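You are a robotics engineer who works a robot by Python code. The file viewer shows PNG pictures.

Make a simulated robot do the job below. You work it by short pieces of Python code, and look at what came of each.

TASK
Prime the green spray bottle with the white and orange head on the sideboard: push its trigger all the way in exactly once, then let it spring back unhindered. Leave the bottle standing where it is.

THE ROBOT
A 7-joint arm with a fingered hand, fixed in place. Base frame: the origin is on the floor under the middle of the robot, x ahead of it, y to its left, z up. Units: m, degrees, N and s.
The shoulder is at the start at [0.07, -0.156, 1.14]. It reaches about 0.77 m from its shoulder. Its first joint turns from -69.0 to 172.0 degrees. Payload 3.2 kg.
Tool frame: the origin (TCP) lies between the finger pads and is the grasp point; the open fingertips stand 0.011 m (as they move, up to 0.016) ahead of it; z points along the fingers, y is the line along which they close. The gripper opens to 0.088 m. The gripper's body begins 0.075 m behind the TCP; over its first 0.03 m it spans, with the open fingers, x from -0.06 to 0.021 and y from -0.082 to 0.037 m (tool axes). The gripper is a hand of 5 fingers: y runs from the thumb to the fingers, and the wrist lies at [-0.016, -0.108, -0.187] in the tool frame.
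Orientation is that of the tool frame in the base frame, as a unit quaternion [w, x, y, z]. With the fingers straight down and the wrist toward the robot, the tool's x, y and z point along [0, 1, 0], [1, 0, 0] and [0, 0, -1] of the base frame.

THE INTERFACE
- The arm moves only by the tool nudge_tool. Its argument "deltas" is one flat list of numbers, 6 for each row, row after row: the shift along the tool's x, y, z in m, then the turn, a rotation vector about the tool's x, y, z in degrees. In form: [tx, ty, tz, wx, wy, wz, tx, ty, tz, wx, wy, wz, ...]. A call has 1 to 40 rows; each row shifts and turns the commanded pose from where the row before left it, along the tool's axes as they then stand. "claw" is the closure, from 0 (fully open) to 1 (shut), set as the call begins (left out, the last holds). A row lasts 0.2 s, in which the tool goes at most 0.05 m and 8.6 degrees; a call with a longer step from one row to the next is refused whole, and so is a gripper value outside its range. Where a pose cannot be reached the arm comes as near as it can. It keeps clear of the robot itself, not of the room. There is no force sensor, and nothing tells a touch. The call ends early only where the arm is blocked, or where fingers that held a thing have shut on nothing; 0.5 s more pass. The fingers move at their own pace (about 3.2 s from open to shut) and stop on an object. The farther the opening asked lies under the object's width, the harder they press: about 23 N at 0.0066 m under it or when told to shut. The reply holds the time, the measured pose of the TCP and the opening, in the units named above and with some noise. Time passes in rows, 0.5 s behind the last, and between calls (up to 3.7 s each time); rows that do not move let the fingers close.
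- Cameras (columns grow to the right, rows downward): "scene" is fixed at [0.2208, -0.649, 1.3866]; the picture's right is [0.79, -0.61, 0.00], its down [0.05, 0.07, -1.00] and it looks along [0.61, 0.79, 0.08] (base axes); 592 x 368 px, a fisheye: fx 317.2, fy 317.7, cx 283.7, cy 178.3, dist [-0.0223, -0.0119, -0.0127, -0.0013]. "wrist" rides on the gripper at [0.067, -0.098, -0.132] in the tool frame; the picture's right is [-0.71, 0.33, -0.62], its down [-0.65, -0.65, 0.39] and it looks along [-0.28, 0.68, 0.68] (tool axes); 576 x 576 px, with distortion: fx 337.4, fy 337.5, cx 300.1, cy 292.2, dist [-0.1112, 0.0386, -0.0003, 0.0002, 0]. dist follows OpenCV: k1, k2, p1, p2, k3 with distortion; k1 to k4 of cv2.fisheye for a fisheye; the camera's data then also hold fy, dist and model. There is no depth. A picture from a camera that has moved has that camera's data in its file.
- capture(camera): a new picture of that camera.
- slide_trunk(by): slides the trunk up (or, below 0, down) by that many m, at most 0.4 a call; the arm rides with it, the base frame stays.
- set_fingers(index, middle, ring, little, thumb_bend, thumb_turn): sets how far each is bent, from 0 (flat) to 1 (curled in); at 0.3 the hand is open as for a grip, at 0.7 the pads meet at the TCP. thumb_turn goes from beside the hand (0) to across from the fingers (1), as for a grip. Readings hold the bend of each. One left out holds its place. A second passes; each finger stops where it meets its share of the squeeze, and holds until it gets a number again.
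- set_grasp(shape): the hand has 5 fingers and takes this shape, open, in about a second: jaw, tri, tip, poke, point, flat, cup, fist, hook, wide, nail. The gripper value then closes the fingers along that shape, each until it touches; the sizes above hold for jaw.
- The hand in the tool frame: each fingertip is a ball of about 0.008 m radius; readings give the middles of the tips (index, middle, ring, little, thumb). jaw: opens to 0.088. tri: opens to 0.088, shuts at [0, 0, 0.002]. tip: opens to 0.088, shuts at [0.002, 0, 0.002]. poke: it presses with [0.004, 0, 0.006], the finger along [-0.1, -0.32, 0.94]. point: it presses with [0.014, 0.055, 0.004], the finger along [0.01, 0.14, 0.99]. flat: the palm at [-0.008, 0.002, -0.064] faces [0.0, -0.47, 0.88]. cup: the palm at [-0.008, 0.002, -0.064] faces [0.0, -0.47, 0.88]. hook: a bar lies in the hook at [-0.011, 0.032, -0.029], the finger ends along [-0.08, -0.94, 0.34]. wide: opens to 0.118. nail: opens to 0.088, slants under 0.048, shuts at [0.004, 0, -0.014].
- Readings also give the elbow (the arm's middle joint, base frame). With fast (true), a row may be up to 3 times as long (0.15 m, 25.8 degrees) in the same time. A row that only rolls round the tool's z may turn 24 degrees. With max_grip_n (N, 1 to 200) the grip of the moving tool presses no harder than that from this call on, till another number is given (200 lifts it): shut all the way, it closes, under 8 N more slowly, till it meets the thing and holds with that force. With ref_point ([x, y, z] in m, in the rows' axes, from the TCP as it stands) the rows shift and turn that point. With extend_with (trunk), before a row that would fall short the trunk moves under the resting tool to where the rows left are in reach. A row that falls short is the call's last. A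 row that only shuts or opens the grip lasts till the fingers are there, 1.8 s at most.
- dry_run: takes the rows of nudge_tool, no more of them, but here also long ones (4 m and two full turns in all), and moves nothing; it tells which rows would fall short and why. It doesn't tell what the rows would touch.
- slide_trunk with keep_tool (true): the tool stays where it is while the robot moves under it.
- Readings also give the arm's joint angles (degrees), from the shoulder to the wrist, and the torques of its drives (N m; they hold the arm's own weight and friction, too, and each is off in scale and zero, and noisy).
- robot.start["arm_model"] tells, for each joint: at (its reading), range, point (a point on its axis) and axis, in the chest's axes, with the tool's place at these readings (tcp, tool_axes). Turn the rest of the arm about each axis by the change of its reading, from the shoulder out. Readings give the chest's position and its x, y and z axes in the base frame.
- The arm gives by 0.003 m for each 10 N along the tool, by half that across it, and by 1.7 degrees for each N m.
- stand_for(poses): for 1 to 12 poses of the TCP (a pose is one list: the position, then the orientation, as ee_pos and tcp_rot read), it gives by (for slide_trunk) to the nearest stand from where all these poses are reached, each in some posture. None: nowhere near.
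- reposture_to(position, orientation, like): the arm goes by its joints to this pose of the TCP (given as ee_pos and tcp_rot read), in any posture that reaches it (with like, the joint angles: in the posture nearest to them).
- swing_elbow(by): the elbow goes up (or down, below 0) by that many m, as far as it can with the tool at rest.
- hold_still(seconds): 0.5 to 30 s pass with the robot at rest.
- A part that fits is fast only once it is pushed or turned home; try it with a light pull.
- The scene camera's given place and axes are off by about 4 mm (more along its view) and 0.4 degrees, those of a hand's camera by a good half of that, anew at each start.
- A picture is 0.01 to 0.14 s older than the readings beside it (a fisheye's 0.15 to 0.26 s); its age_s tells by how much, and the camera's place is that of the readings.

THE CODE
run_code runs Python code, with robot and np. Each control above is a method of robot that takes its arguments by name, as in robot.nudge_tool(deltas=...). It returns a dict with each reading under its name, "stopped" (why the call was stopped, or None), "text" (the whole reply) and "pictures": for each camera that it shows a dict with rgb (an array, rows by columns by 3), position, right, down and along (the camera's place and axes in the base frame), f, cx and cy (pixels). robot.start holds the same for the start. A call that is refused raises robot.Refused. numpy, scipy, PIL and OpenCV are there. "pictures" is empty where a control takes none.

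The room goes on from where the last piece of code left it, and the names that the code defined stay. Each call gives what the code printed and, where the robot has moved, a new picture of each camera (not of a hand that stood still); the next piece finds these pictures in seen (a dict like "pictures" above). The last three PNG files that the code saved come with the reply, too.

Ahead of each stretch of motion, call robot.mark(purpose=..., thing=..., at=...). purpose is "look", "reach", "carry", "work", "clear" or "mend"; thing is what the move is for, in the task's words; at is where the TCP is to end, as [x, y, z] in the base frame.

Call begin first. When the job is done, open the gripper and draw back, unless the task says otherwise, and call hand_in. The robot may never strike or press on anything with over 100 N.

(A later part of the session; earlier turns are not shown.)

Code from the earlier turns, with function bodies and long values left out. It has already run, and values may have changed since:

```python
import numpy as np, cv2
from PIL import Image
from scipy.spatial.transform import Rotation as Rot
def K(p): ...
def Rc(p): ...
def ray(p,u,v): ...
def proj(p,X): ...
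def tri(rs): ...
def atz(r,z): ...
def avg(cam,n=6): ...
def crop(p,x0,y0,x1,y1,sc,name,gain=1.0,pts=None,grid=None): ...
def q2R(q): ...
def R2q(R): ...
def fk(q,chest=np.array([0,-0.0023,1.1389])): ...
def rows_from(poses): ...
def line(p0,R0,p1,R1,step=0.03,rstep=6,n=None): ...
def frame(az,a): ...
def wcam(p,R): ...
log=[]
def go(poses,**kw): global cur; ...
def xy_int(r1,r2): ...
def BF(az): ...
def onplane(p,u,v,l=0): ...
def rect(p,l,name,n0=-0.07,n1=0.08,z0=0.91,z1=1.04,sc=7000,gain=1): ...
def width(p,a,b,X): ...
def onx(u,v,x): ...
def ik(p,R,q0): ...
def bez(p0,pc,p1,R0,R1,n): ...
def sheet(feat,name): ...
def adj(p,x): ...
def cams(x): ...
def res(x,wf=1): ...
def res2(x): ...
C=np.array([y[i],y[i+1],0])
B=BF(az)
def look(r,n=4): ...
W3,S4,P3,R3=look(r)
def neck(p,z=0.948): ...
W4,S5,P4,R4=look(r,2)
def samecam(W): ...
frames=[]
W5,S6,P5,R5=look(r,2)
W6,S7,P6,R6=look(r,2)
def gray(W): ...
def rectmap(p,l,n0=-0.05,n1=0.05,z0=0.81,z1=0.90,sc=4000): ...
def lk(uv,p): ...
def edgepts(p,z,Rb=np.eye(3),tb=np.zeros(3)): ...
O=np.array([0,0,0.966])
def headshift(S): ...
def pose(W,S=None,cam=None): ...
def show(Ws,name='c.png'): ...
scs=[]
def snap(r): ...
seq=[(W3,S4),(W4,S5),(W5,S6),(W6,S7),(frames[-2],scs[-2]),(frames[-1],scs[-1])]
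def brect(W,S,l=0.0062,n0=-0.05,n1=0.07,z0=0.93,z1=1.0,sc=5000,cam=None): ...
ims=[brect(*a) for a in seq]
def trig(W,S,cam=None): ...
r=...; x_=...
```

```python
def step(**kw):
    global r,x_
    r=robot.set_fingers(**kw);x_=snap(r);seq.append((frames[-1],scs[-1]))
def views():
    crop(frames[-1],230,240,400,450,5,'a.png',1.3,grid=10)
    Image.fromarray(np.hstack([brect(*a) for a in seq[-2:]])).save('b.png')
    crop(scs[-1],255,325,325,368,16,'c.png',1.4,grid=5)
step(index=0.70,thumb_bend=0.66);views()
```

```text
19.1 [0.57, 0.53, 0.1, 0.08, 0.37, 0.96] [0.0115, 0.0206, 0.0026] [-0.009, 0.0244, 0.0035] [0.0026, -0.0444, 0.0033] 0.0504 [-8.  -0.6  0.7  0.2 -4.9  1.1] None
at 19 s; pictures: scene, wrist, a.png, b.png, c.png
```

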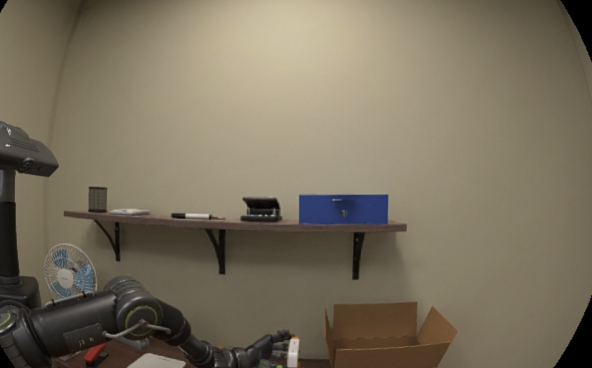

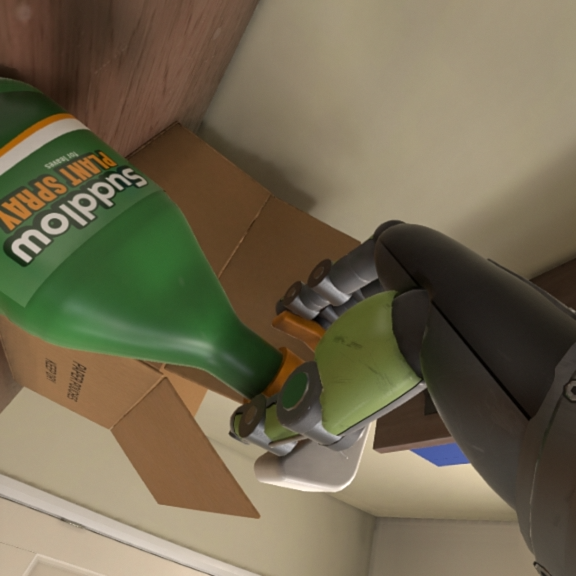

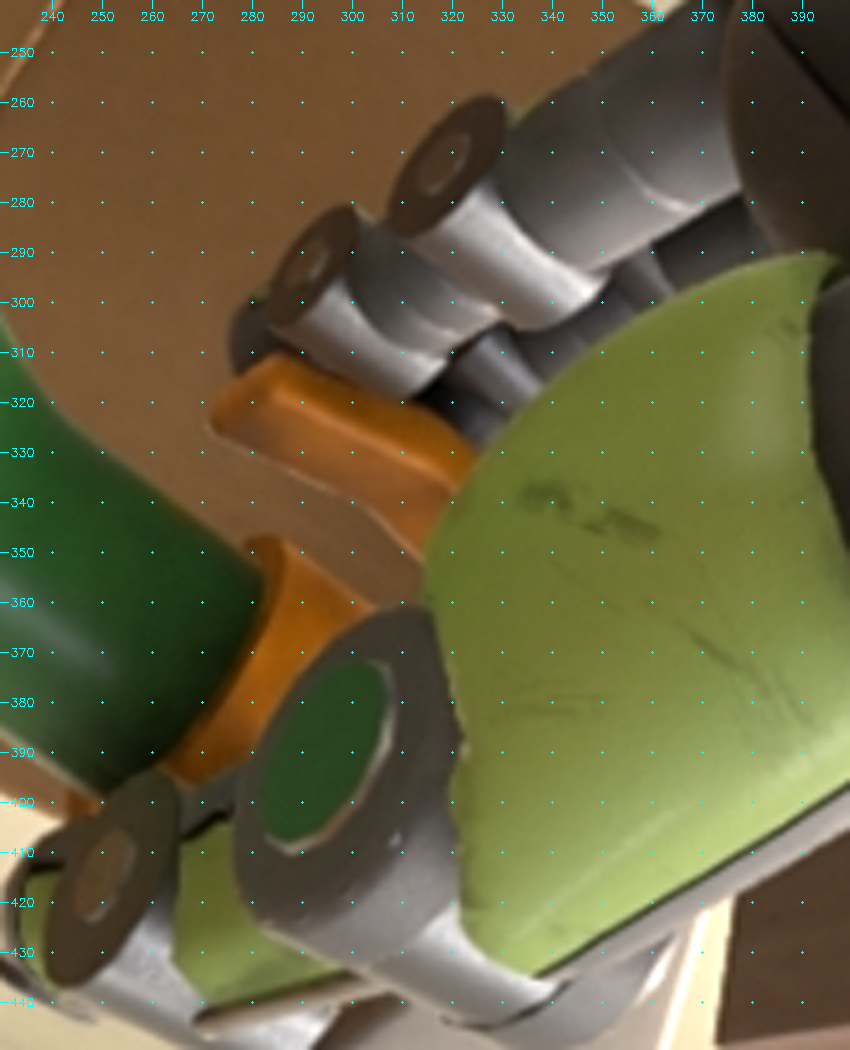

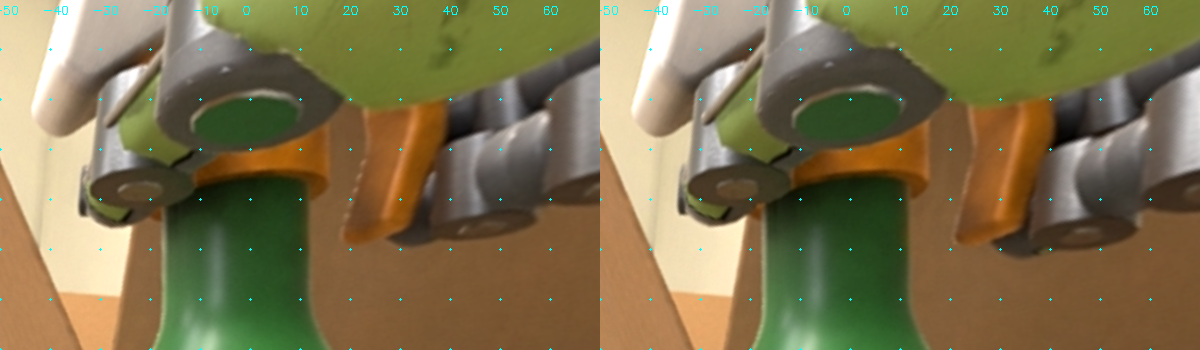

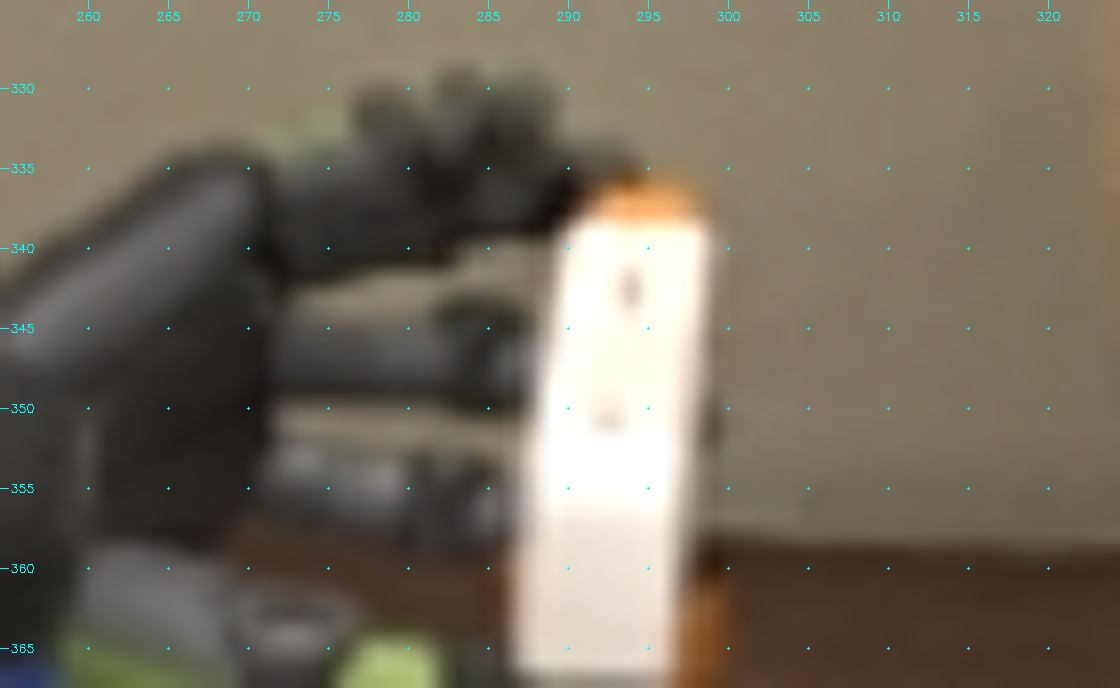

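```python
step(thumb_bend=0.70);views()
```

```text
19.9 [0.61, 0.56, 0.1, 0.08, 0.37, 0.96] [0.0116, 0.0159, 0.0017] [-0.0099, 0.0228, 0.0035] [0.0026, -0.045, 0.0029] 0.0465 [-8.9 -0.5  0.9  0.  -5.2  1.4] None
at 20 s; pictures: scene, wrist, a.png, b.png, c.png
```

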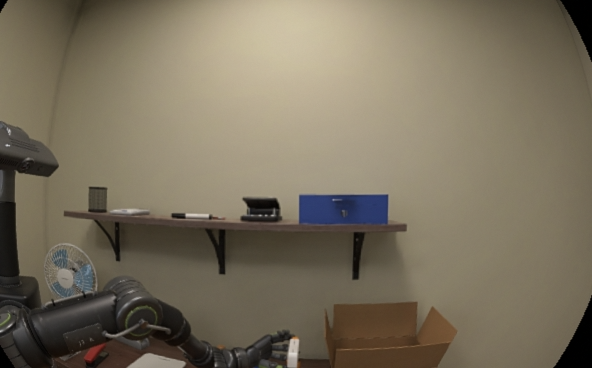

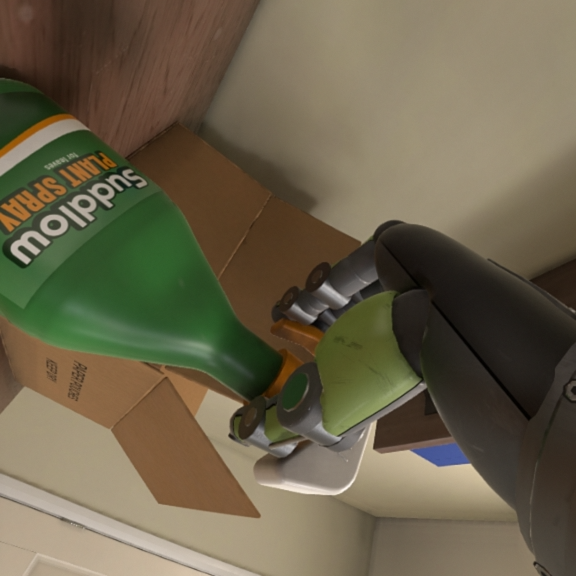

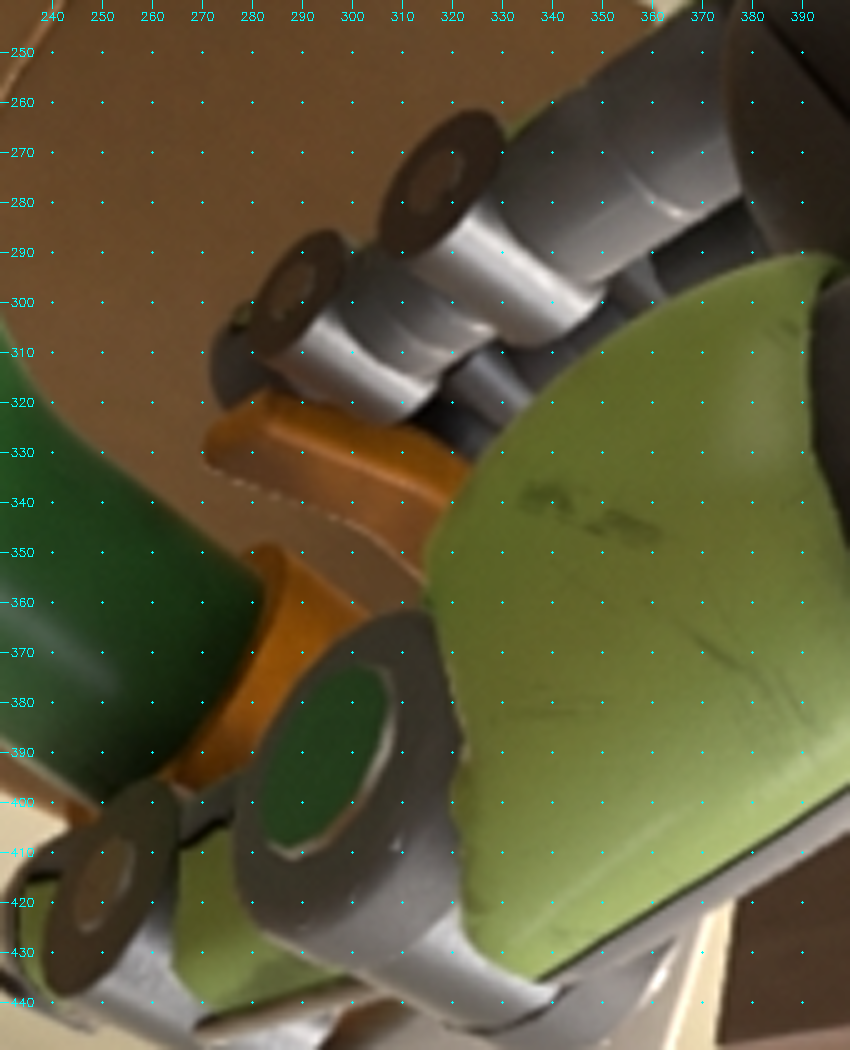

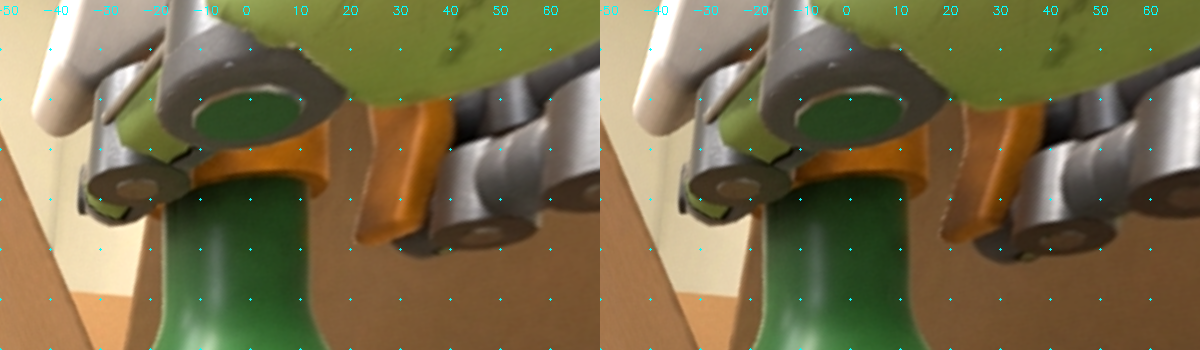

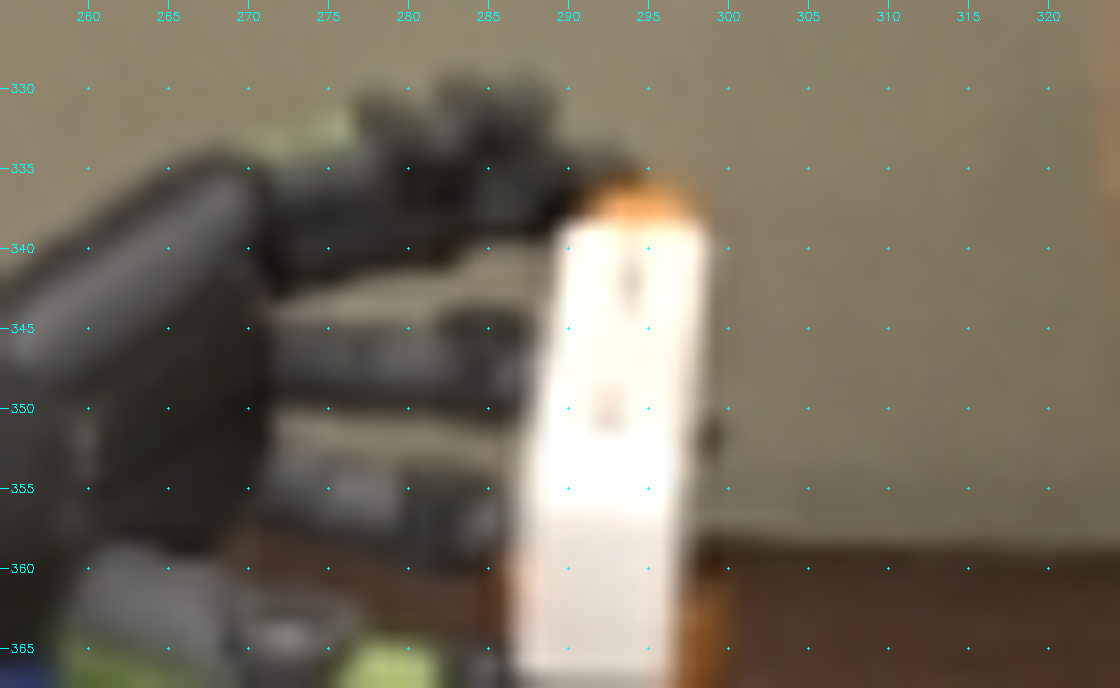

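```python
def samp(c,T,n,z,l):
    n,z=np.broadcast_arrays(n,z)
    uv=proj(c,T(np.stack([n,np.full(n.shape,l),z],-1).reshape(-1,3))).reshape(*n.shape,2).astype(np.float32)
    return cv2.remap(np.asarray(c['rgb'],np.float32),uv[...,0],uv[...,1],cv2.INTER_CUBIC)
PS=[pose(*a) for a in seq]
ims=[brect(*seq[k],l=-0.0062,n0=0.01,n1=0.065,z0=0.945,z1=1.0,sc=10000) for k in (0,3,9,11)]
Image.fromarray(np.vstack([np.hstack(ims[:2]),np.hstack(ims[2:])])).save('a.png')
def rot2(P,th,pv):
    c,s_=np.cos(th),np.sin(th);d=P-pv;return pv+np.c_[c*d[:,0]+s_*d[:,1],-s_*d[:,0]+c*d[:,1]]
def edges(ps,th,pv=np.array([0.033,1.010])):
    x,T,c=ps;out={}
    for nm,a,b,l in (('low',(0.0385,0.958),(0.0402,0.972),-0.0062),('up',(0.0392,0.979),(0.0372,0.986),-0.0062)):
        P=rot2(np.linspace(a,b,12),th,pv);ds=np.linspace(-0.002,0.002,81)
        im=samp(c,T,P[:,:1]+ds,P[:,1:]+0*ds,l)[...,0]
        d=cv2.GaussianBlur(np.gradient(im,axis=1),(9,1),2)
        out[nm]=np.c_[P[:,0]+ds[d.argmax(1)],P[:,1]]
    return out
g=[0,0,2.3,6.8,6.8,6.3,7.7,10,10.3,10.3,7.7,10.7]
for ps,d in zip(PS,g):
    e=edges(ps,d*1.08/55);o=[]
    for nm,z in (('low',0.965),('up',0.982)):
        k=np.polyfit(e[nm][:,1]-z,e[nm][:,0],1);o+=[k[1]*1000,np.degrees(np.arctan(k[0])),np.std(e[nm][:,0]-np.polyval(k,e[nm][:,1]-z))*1000]
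    print(d,np.round(o,2),ps[0].round(1))
```

```text
0 [ 38.84   2.45   0.11  37.17 -21.86   0.2 ] [ 0.2  0.1  0.1 -0.1 -0.   0.1]
0 [ 38.72   2.39   0.1   37.03 -21.75   0.19] [-0.4 -0.7  0.7 -0.2 -0.2  0. ]
2.3 [ 36.82   5.54   0.12  35.93 -18.07   0.1 ] [-3.4 -0.5  0.1 -0.2 -0.  -1.2]
6.8 [31.86 13.55  0.15 33.53 -8.92  0.14] [-2.3 -2.3  1.   0.5 -2.7  0.1]
6.8 [31.81 12.99  0.15 33.33 -8.71  0.12] [-2.6 -1.8  1.1  0.4 -2.7  0.1]
6.3 [ 32.69  11.45   0.16  33.92 -10.51   0.09] [-4.1 -1.6  0.8  0.4 -3.3  0.3]
7.7 [31.23 14.44  0.12 33.2  -9.08  0.08] [-1.4 -2.   1.   0.7 -3.1  1.4]
10 [ 29.93  13.04   1.12  31.97 -10.2    0.3 ] [-4.7 -1.   1.1  0.4 -4.6  1.7]
10.3 [29.22 20.54  0.96 31.66 -9.94  0.19] [-4.7 -1.1  1.4  0.4 -4.8  1.8]
10.3 [ 29.24  16.84   0.98  31.66 -10.66   0.24] [-4.8 -1.1  1.4  0.5 -4.7  1.8]
7.7 [31.2  14.22  0.68 32.84 -8.54  0.09] [-8.  -0.6  0.7  0.2 -4.9  1.1]
10.7 [29.02 20.77  1.31 31.32 -4.31  0.1 ] [-8.9 -0.5  0.9  0.  -5.2  1.4]
at 20 s; pictures: a.png
```

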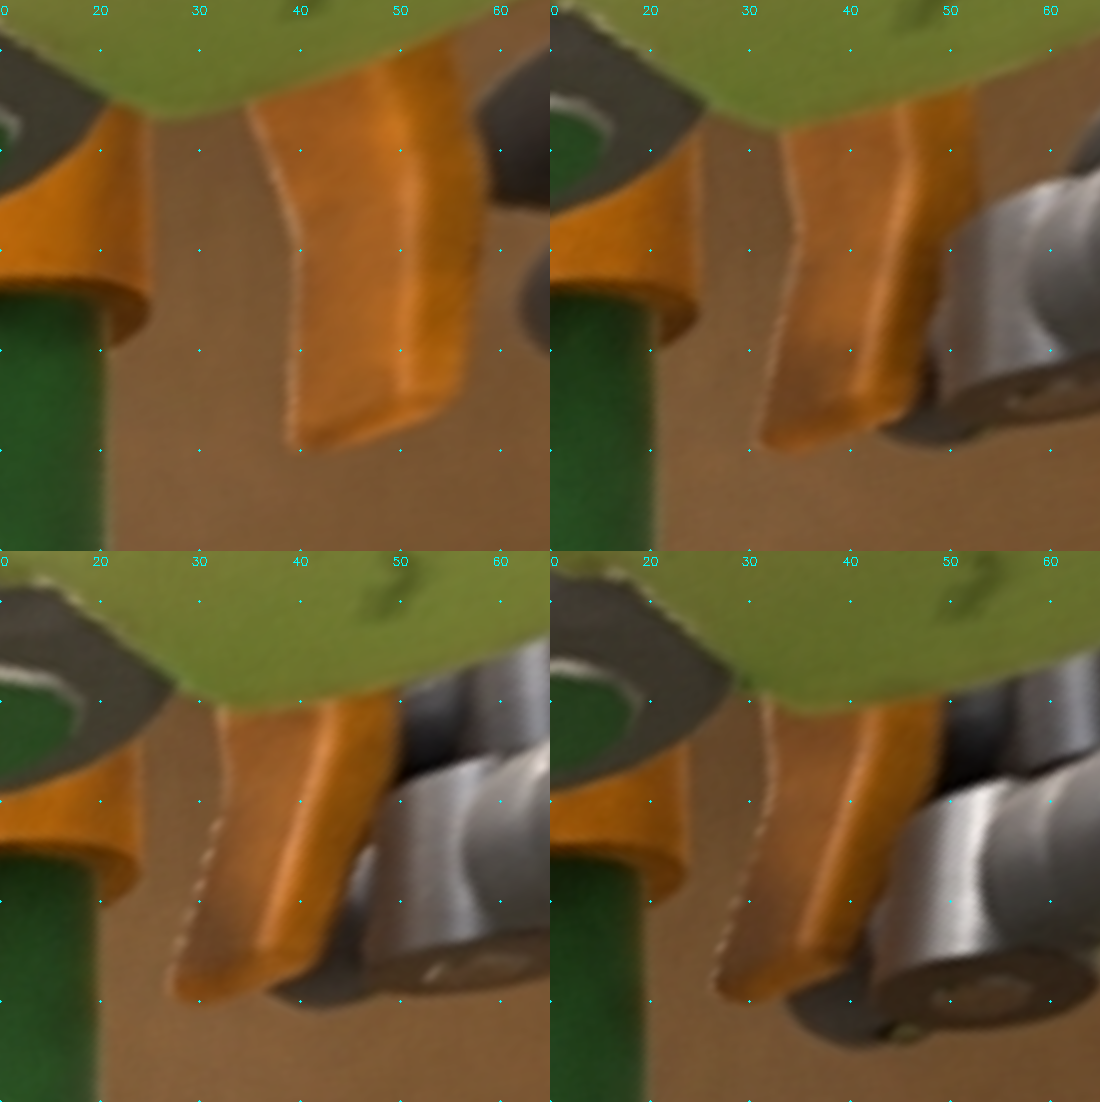

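```python
def tang(W,S,cam=None):
    # travel of the trigger's bright left-rear edge at z 0.962..0.968, as an angle about the pivot
    x,T,c=pose(W,S,cam)
    ns=np.linspace(0.017,0.046,291)[None];zs=np.linspace(0.961,0.969,9)[:,None]
    im=samp(c,T,ns,zs,0.0055);g=cv2.GaussianBlur(im[...,0]-im[...,2]*0.6,(21,1),5)
    return float(ns[0,g.argmax(1)].mean()*1000)
step(middle=0.70)
r=robot.hold_still(seconds=0.5);x_=snap(r);seq.append((frames[-1],scs[-1]))
t=np.array([tang(*a) for a in seq]);print((t[0]-t).round(1))
views()
Image.fromarray(np.hstack([brect(*a) for a in (seq[-3],seq[-1])])).save('b.png')
```

```text
20.9 [0.63, 0.54, 0.1, 0.08, 0.37, 0.96] [0.0123, 0.0154, 0.0018] [-0.0093, 0.0221, 0.0059] [0.0026, -0.045, 0.0029] 0.0454 [-8.9 -0.8  0.8  0.2 -5.1  1. ] None
21.4 [0.63, 0.54, 0.1, 0.08, 0.37, 0.96] [0.0123, 0.0154, 0.0018] [-0.0093, 0.0221, 0.0059] [0.0026, -0.045, 0.0029] 0.0454 [-8.9 -0.7  0.9  0.2 -5.1  0.9] None
[ 0.   1.1  3.2  7.4  7.5  6.5  7.9  9.6 10.  10.   8.1 10.7 11.5 11.5]
at 21 s; pictures: scene, wrist, a.png, c.png, b.png
```

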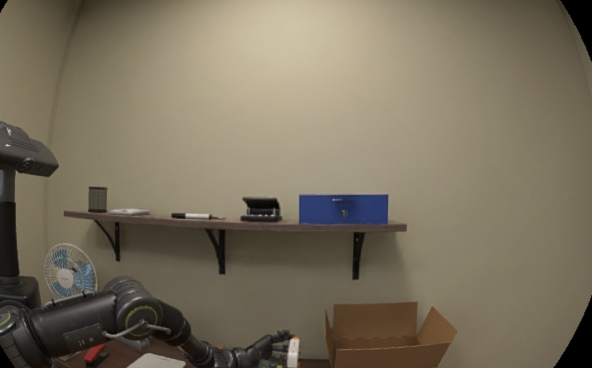

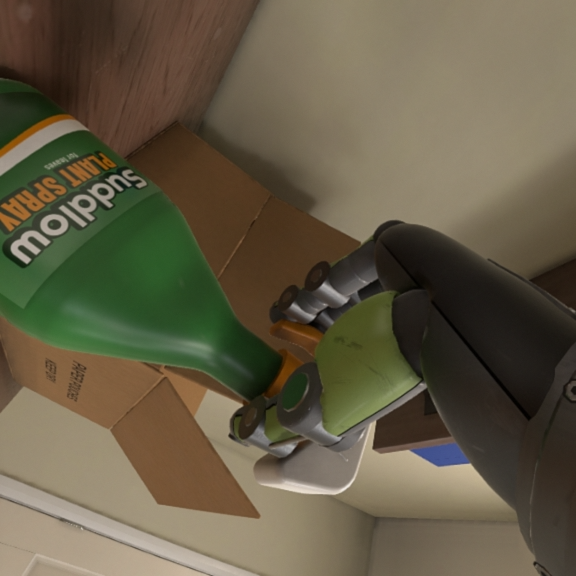

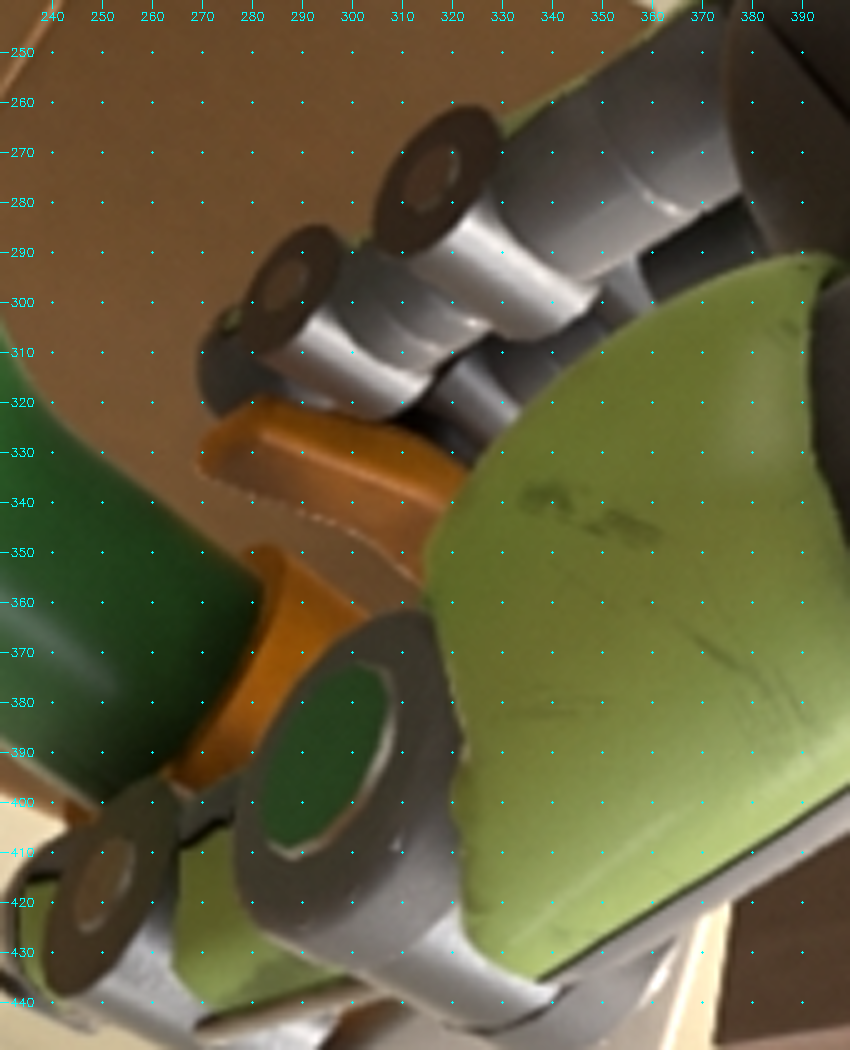

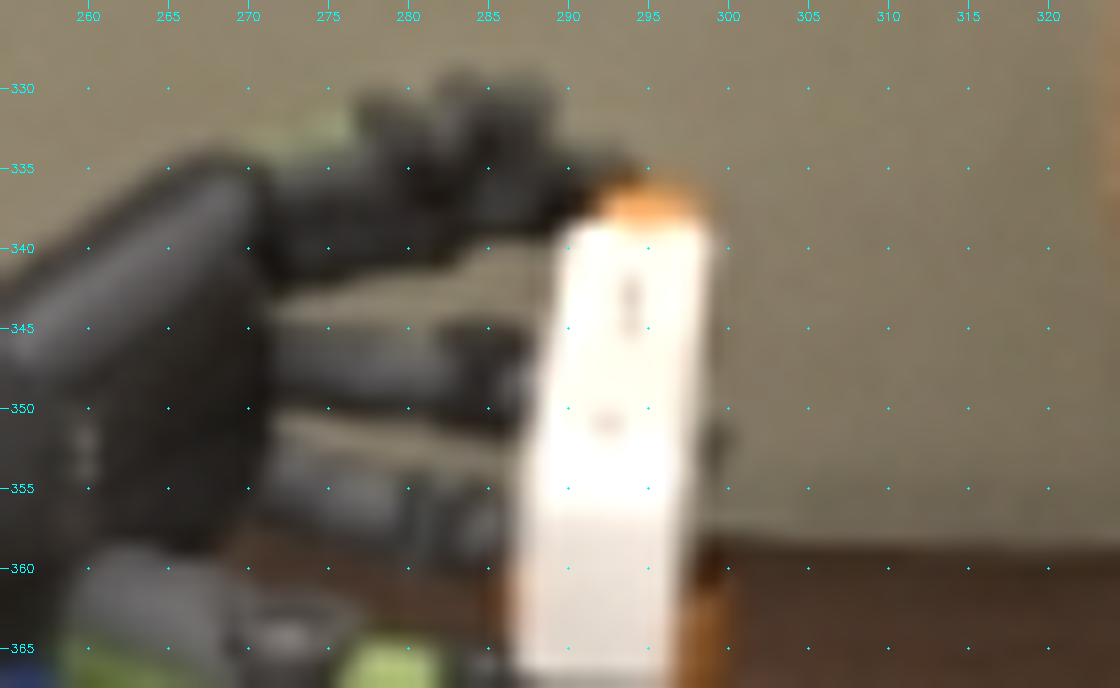

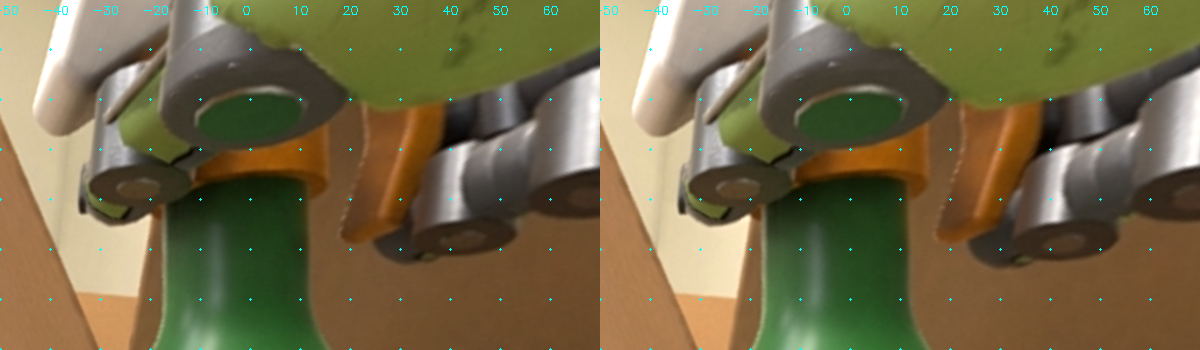

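```python
Pg=P3+B@np.array([-0.0006,-0.0015,-0.0007])
def tipsB(r,x):
    X=(Pg+np.array(r['fingertips'])@R3.T-C)@B
    return (X-O-x[:3]*0.001)@Rot.from_rotvec(np.radians(x[3:6])).as_matrix()+O
for rr,a in zip(log[-10:],seq[-10:]):
    t=tipsB(rr,pose(*a)[0]);print(rr['time_s'],(t[[0,1,4]]*1000).round(1).ravel(),rr['joint torques'])
print(t)
W=avg('wrist',8);S=avg('scene',6)
crop(W,225,270,345,450,7,'a.png',1.6,grid=10)
crop(S,255,325,325,368,16,'c.png',1.5,grid=5)
print(r['text'])
```

```text
13.2 [ 42.5   1.1 959.6  66.1  -0.9 981.8 -24.5   0.5 965.4] [17.11, 1.61, 2.05, -6.56, -0.72, -1.6, 0.17]
14.1 [ 42.4   0.7 960.5  67.9  -1.4 981.3 -24.7  -0.1 965.4] [16.59, 1.97, 2.0, -6.25, -0.76, -1.64, 0.16]
15.1 [ 39.6  -0.1 960.4  65.1  -2.2 981.5 -23.6   0.  964.7] [17.22, 1.13, 2.14, -6.3, -0.77, -1.74, 0.18]
16.9 [ 39.7  -1.4 960.5  44.4  -3.6 979.3 -23.9  -0.5 965.3] [15.44, 2.05, 1.82, -5.71, -0.62, -1.37, 0.25]
17.6 [ 38.5  -1.4 959.1  43.3  -3.1 978.5 -23.9  -0.3 965.1] [15.51, 1.66, 1.87, -5.8, -0.6, -1.35, 0.26]
18.1 [ 38.6  -1.5 959.   43.4  -3.2 978.5 -23.9  -0.4 965. ] [15.48, 1.56, 1.95, -5.75, -0.61, -1.37, 0.26]
19.1 [ 40.6  -0.5 957.8  44.2  -3.1 978.2 -24.5  -0.9 966.2] [13.16, 2.07, 1.48, -4.32, -0.11, -0.9, 0.17]
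19.9 [ 36.8   0.1 957.2  43.6  -3.6 978.5 -24.2  -0.6 966.1] [13.39, 1.51, 1.63, -4.34, -0.07, -0.84, 0.18]
20.9 [ 36.2   0.7 956.7  42.8  -5.2 977.9 -24.2  -0.4 966.1] [13.11, 1.92, 1.62, -4.17, -0.09, -0.85, 0.26]
21.4 [ 36.3   0.6 956.7  42.8  -5.3 977.9 -24.2  -0.6 966. ] [13.16, 1.95, 1.66, -4.14, -0.07, -0.79, 0.24]
[[ 0.0363  0.0006  0.9567]
 [ 0.0428 -0.0053  0.9779]
 [ 0.0939  0.0121  1.0028]
 [ 0.0789  0.0255  1.0239]
 [-0.0242 -0.0006  0.966 ]]
time_s: 21.4
ee_pos: [0.7153, -0.0603, 0.974]
tcp_rot: [0.635, 0.31, 0.669, -0.231]
opening: 0.0454
shape: fingers
bend: [0.63, 0.54, 0.1, 0.08, 0.37, 0.96]
fingertips: [[0.0123, 0.0154, 0.0018], [-0.0093, 0.0221, 0.0059], [-0.0325, 0.073, -0.014], [-0.0525, 0.058, -0.0289], [0.0026, -0.045, 0.0029]]
joint angles: [110.6, -7.4, 19.4, 70.8, -154.6, -57.6, 66.2]
joint torques: [13.16, 1.95, 1.66, -4.14, -0.07, -0.79, 0.24]
elbow: [0.3078, -0.1138, 1.2031]
trunk travel left (down, up): [-0.766, 0.074]
chest position: [0.002, -0.001, 1.1401]
chest axes: [[1.0, 0.0, -0.0011], [0.0, 1.0, 0.0003], [0.0011, -0.0003, 1.0]]
at 21 s; pictures: a.png, c.png
```

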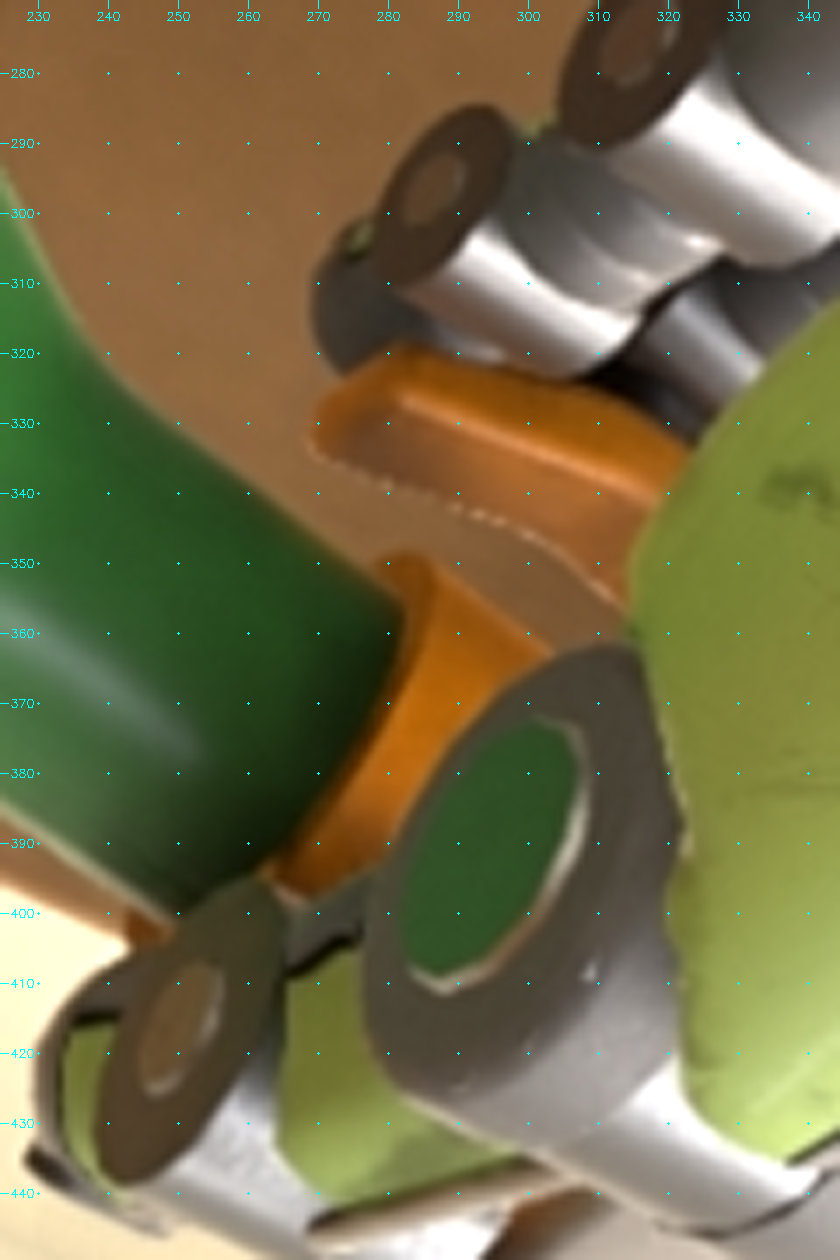

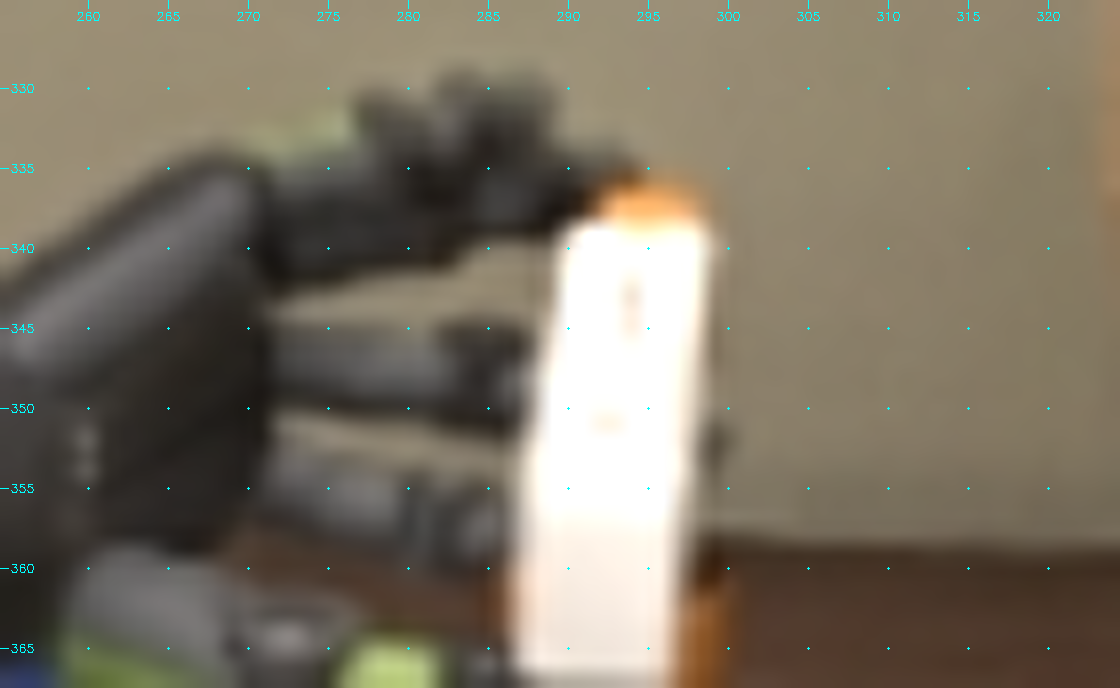

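```python
def hold(sec=0.5):
    global r,x_
    r=robot.hold_still(seconds=sec);x_=snap(r);seq.append((frames[-1],scs[-1]))
t0=tang(*seq[0]);k0=len(seq)-1
step(index=0.76);print(t0-tang(*seq[-1]),r['joint torques'])
for k in range(4):
    o=r['opening'];hold();print(t0-tang(*seq[-1]),r['joint torques'])
    if abs(r['opening']-o)<0.0002: break
views()
Image.fromarray(np.hstack([brect(*a) for a in (seq[k0],seq[-1])])).save('b.png')
```

```text
22.3 [0.64, 0.55, 0.1, 0.08, 0.37, 0.97] [0.0099, 0.0142, 0.0015] [-0.0092, 0.0212, 0.0056] [0.002, -0.045, 0.0026] 0.0443 [-9.3 -0.7  2.2  0.1 -5.6  1. ] None
12.28888888888888 [15.62, 1.7, 1.92, -5.49, -0.58, -1.32, 0.24]
22.8 [0.64, 0.55, 0.1, 0.08, 0.37, 0.97] [0.0099, 0.0142, 0.0015] [-0.0092, 0.0212, 0.0056] [0.002, -0.045, 0.0026] 0.0443 [-9.3 -0.9  2.   0.3 -5.5  1. ] None
12.344444444444438 [16.07, 1.69, 1.97, -5.9, -0.66, -1.47, 0.21]
at 23 s; pictures: scene, wrist, a.png, c.png, b.png
```

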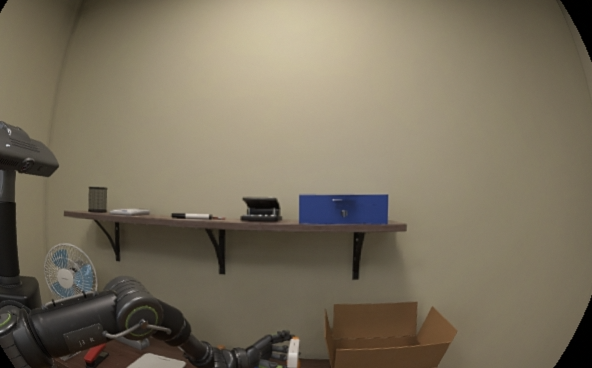

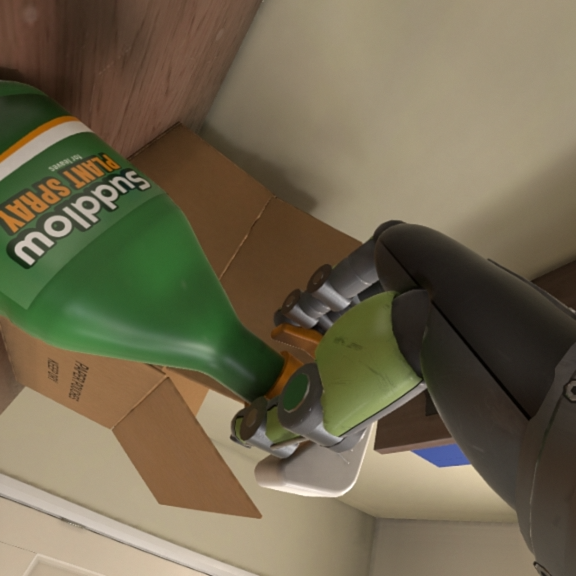

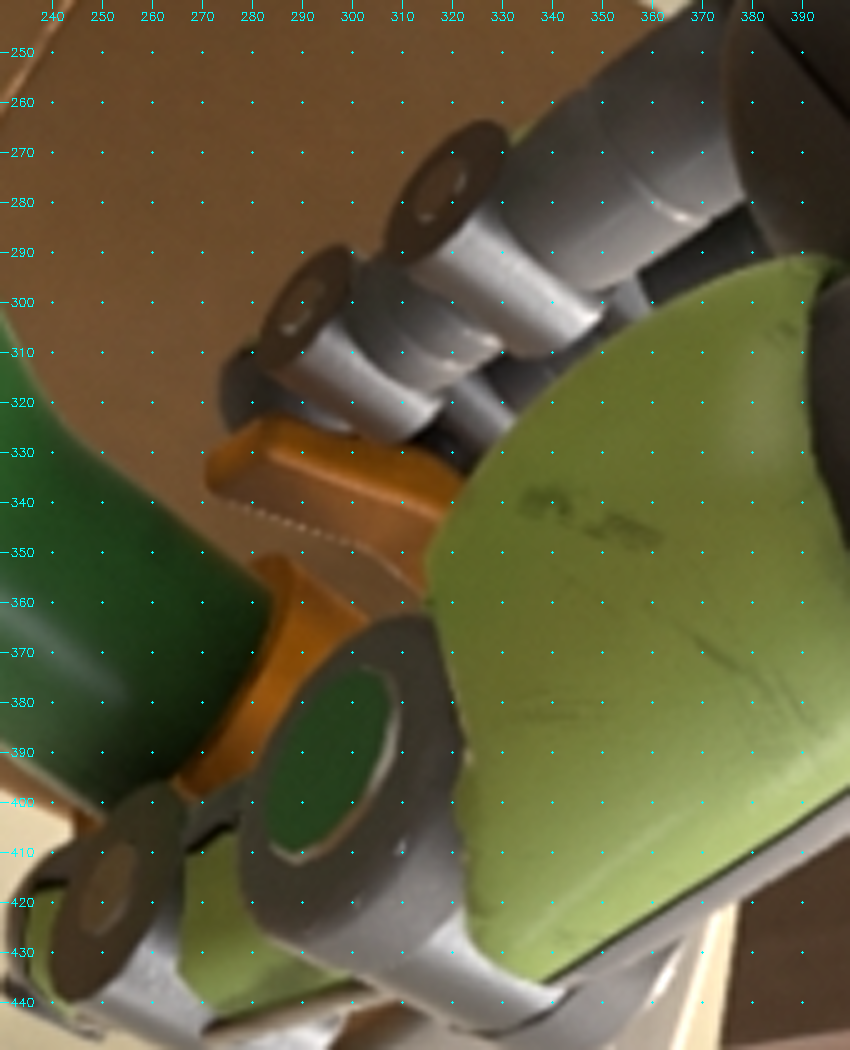

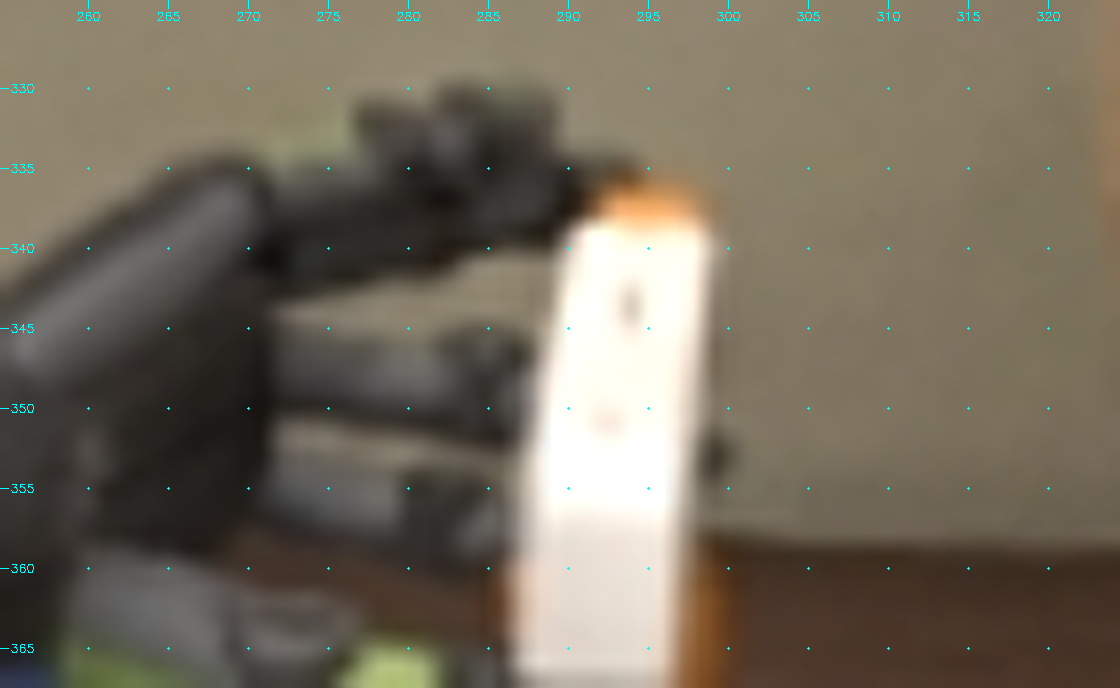

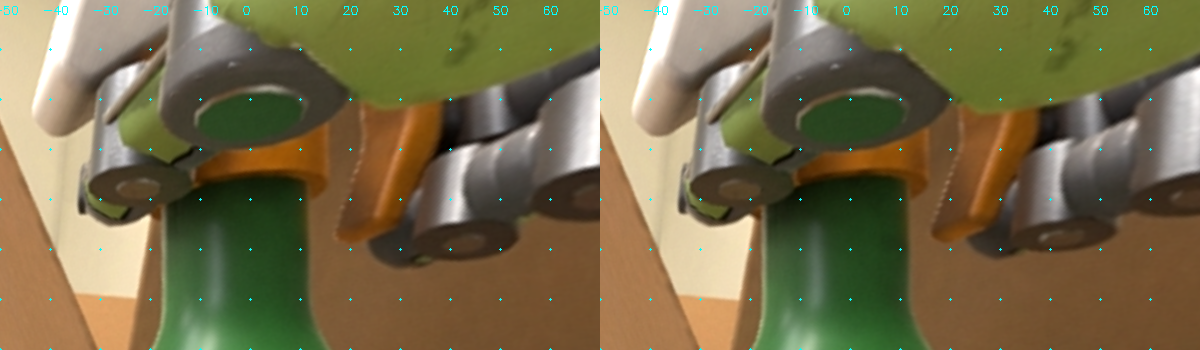

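```python
k0=len(seq)-1;last=t0-tang(*seq[-1])
for kw in (dict(middle=0.74),dict(thumb_bend=0.72),dict(index=0.80)):
    step(**kw);tv=t0-tang(*seq[-1]);print(kw,tv,r['joint torques']);print((tipsB(r,x_)[[0,1,4]]*1000).round(1).ravel())
    if tv<last-0.7 or abs(x_[0])>14 or abs(x_[1])>4 or np.abs(x_[3:]).max()>8: break
    last=max(last,tv)
views()
Image.fromarray(np.hstack([brect(*a) for a in (seq[k0],seq[-1])])).save('b.png')
```

```text
23.7 [0.65, 0.56, 0.1, 0.08, 0.37, 0.97] [0.0098, 0.0132, 0.0021] [-0.0091, 0.0206, 0.0069] [0.0016, -0.0463, 0.0023] 0.044 [-10.1  -0.7   2.    0.3  -5.7   1.3] None
{'middle': 0.74} 12.577777777777769 [16.28, 1.54, 1.97, -6.09, -0.71, -1.53, 0.21]
[ 35.   -0.1 957.5  42.5  -6.5 975.9 -24.4   0.1 966.1]
24.6 [0.65, 0.56, 0.1, 0.08, 0.37, 0.96] [0.0098, 0.0132, 0.0021] [-0.0091, 0.0206, 0.0069] [0.0022, -0.047, 0.002] 0.0448 [-10.7  -0.7   1.8   0.3  -6.    1.4] None
{'thumb_bend': 0.72} 11.999999999999993 [15.72, 1.53, 1.92, -5.89, -0.62, -1.43, 0.22]
[ 35.7  -0.2 957.5  43.2  -6.6 975.9 -24.4   0.5 965.8]
25.5 [0.66, 0.56, 0.1, 0.08, 0.37, 0.96] [0.0104, 0.013, 0.002] [-0.0091, 0.0206, 0.0069] [0.0022, -0.047, 0.002] 0.0456 [-10.8  -0.6   1.6   0.4  -6.    1.6] None
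{'index': 0.8} 11.044444444444437 [15.22, 1.37, 1.96, -5.52, -0.55, -1.29, 0.24]
[ 35.5  -0.3 957.1  43.2  -6.9 976.1 -24.4   0.5 966. ]
at 26 s; pictures: scene, wrist, a.png, c.png, b.png
```

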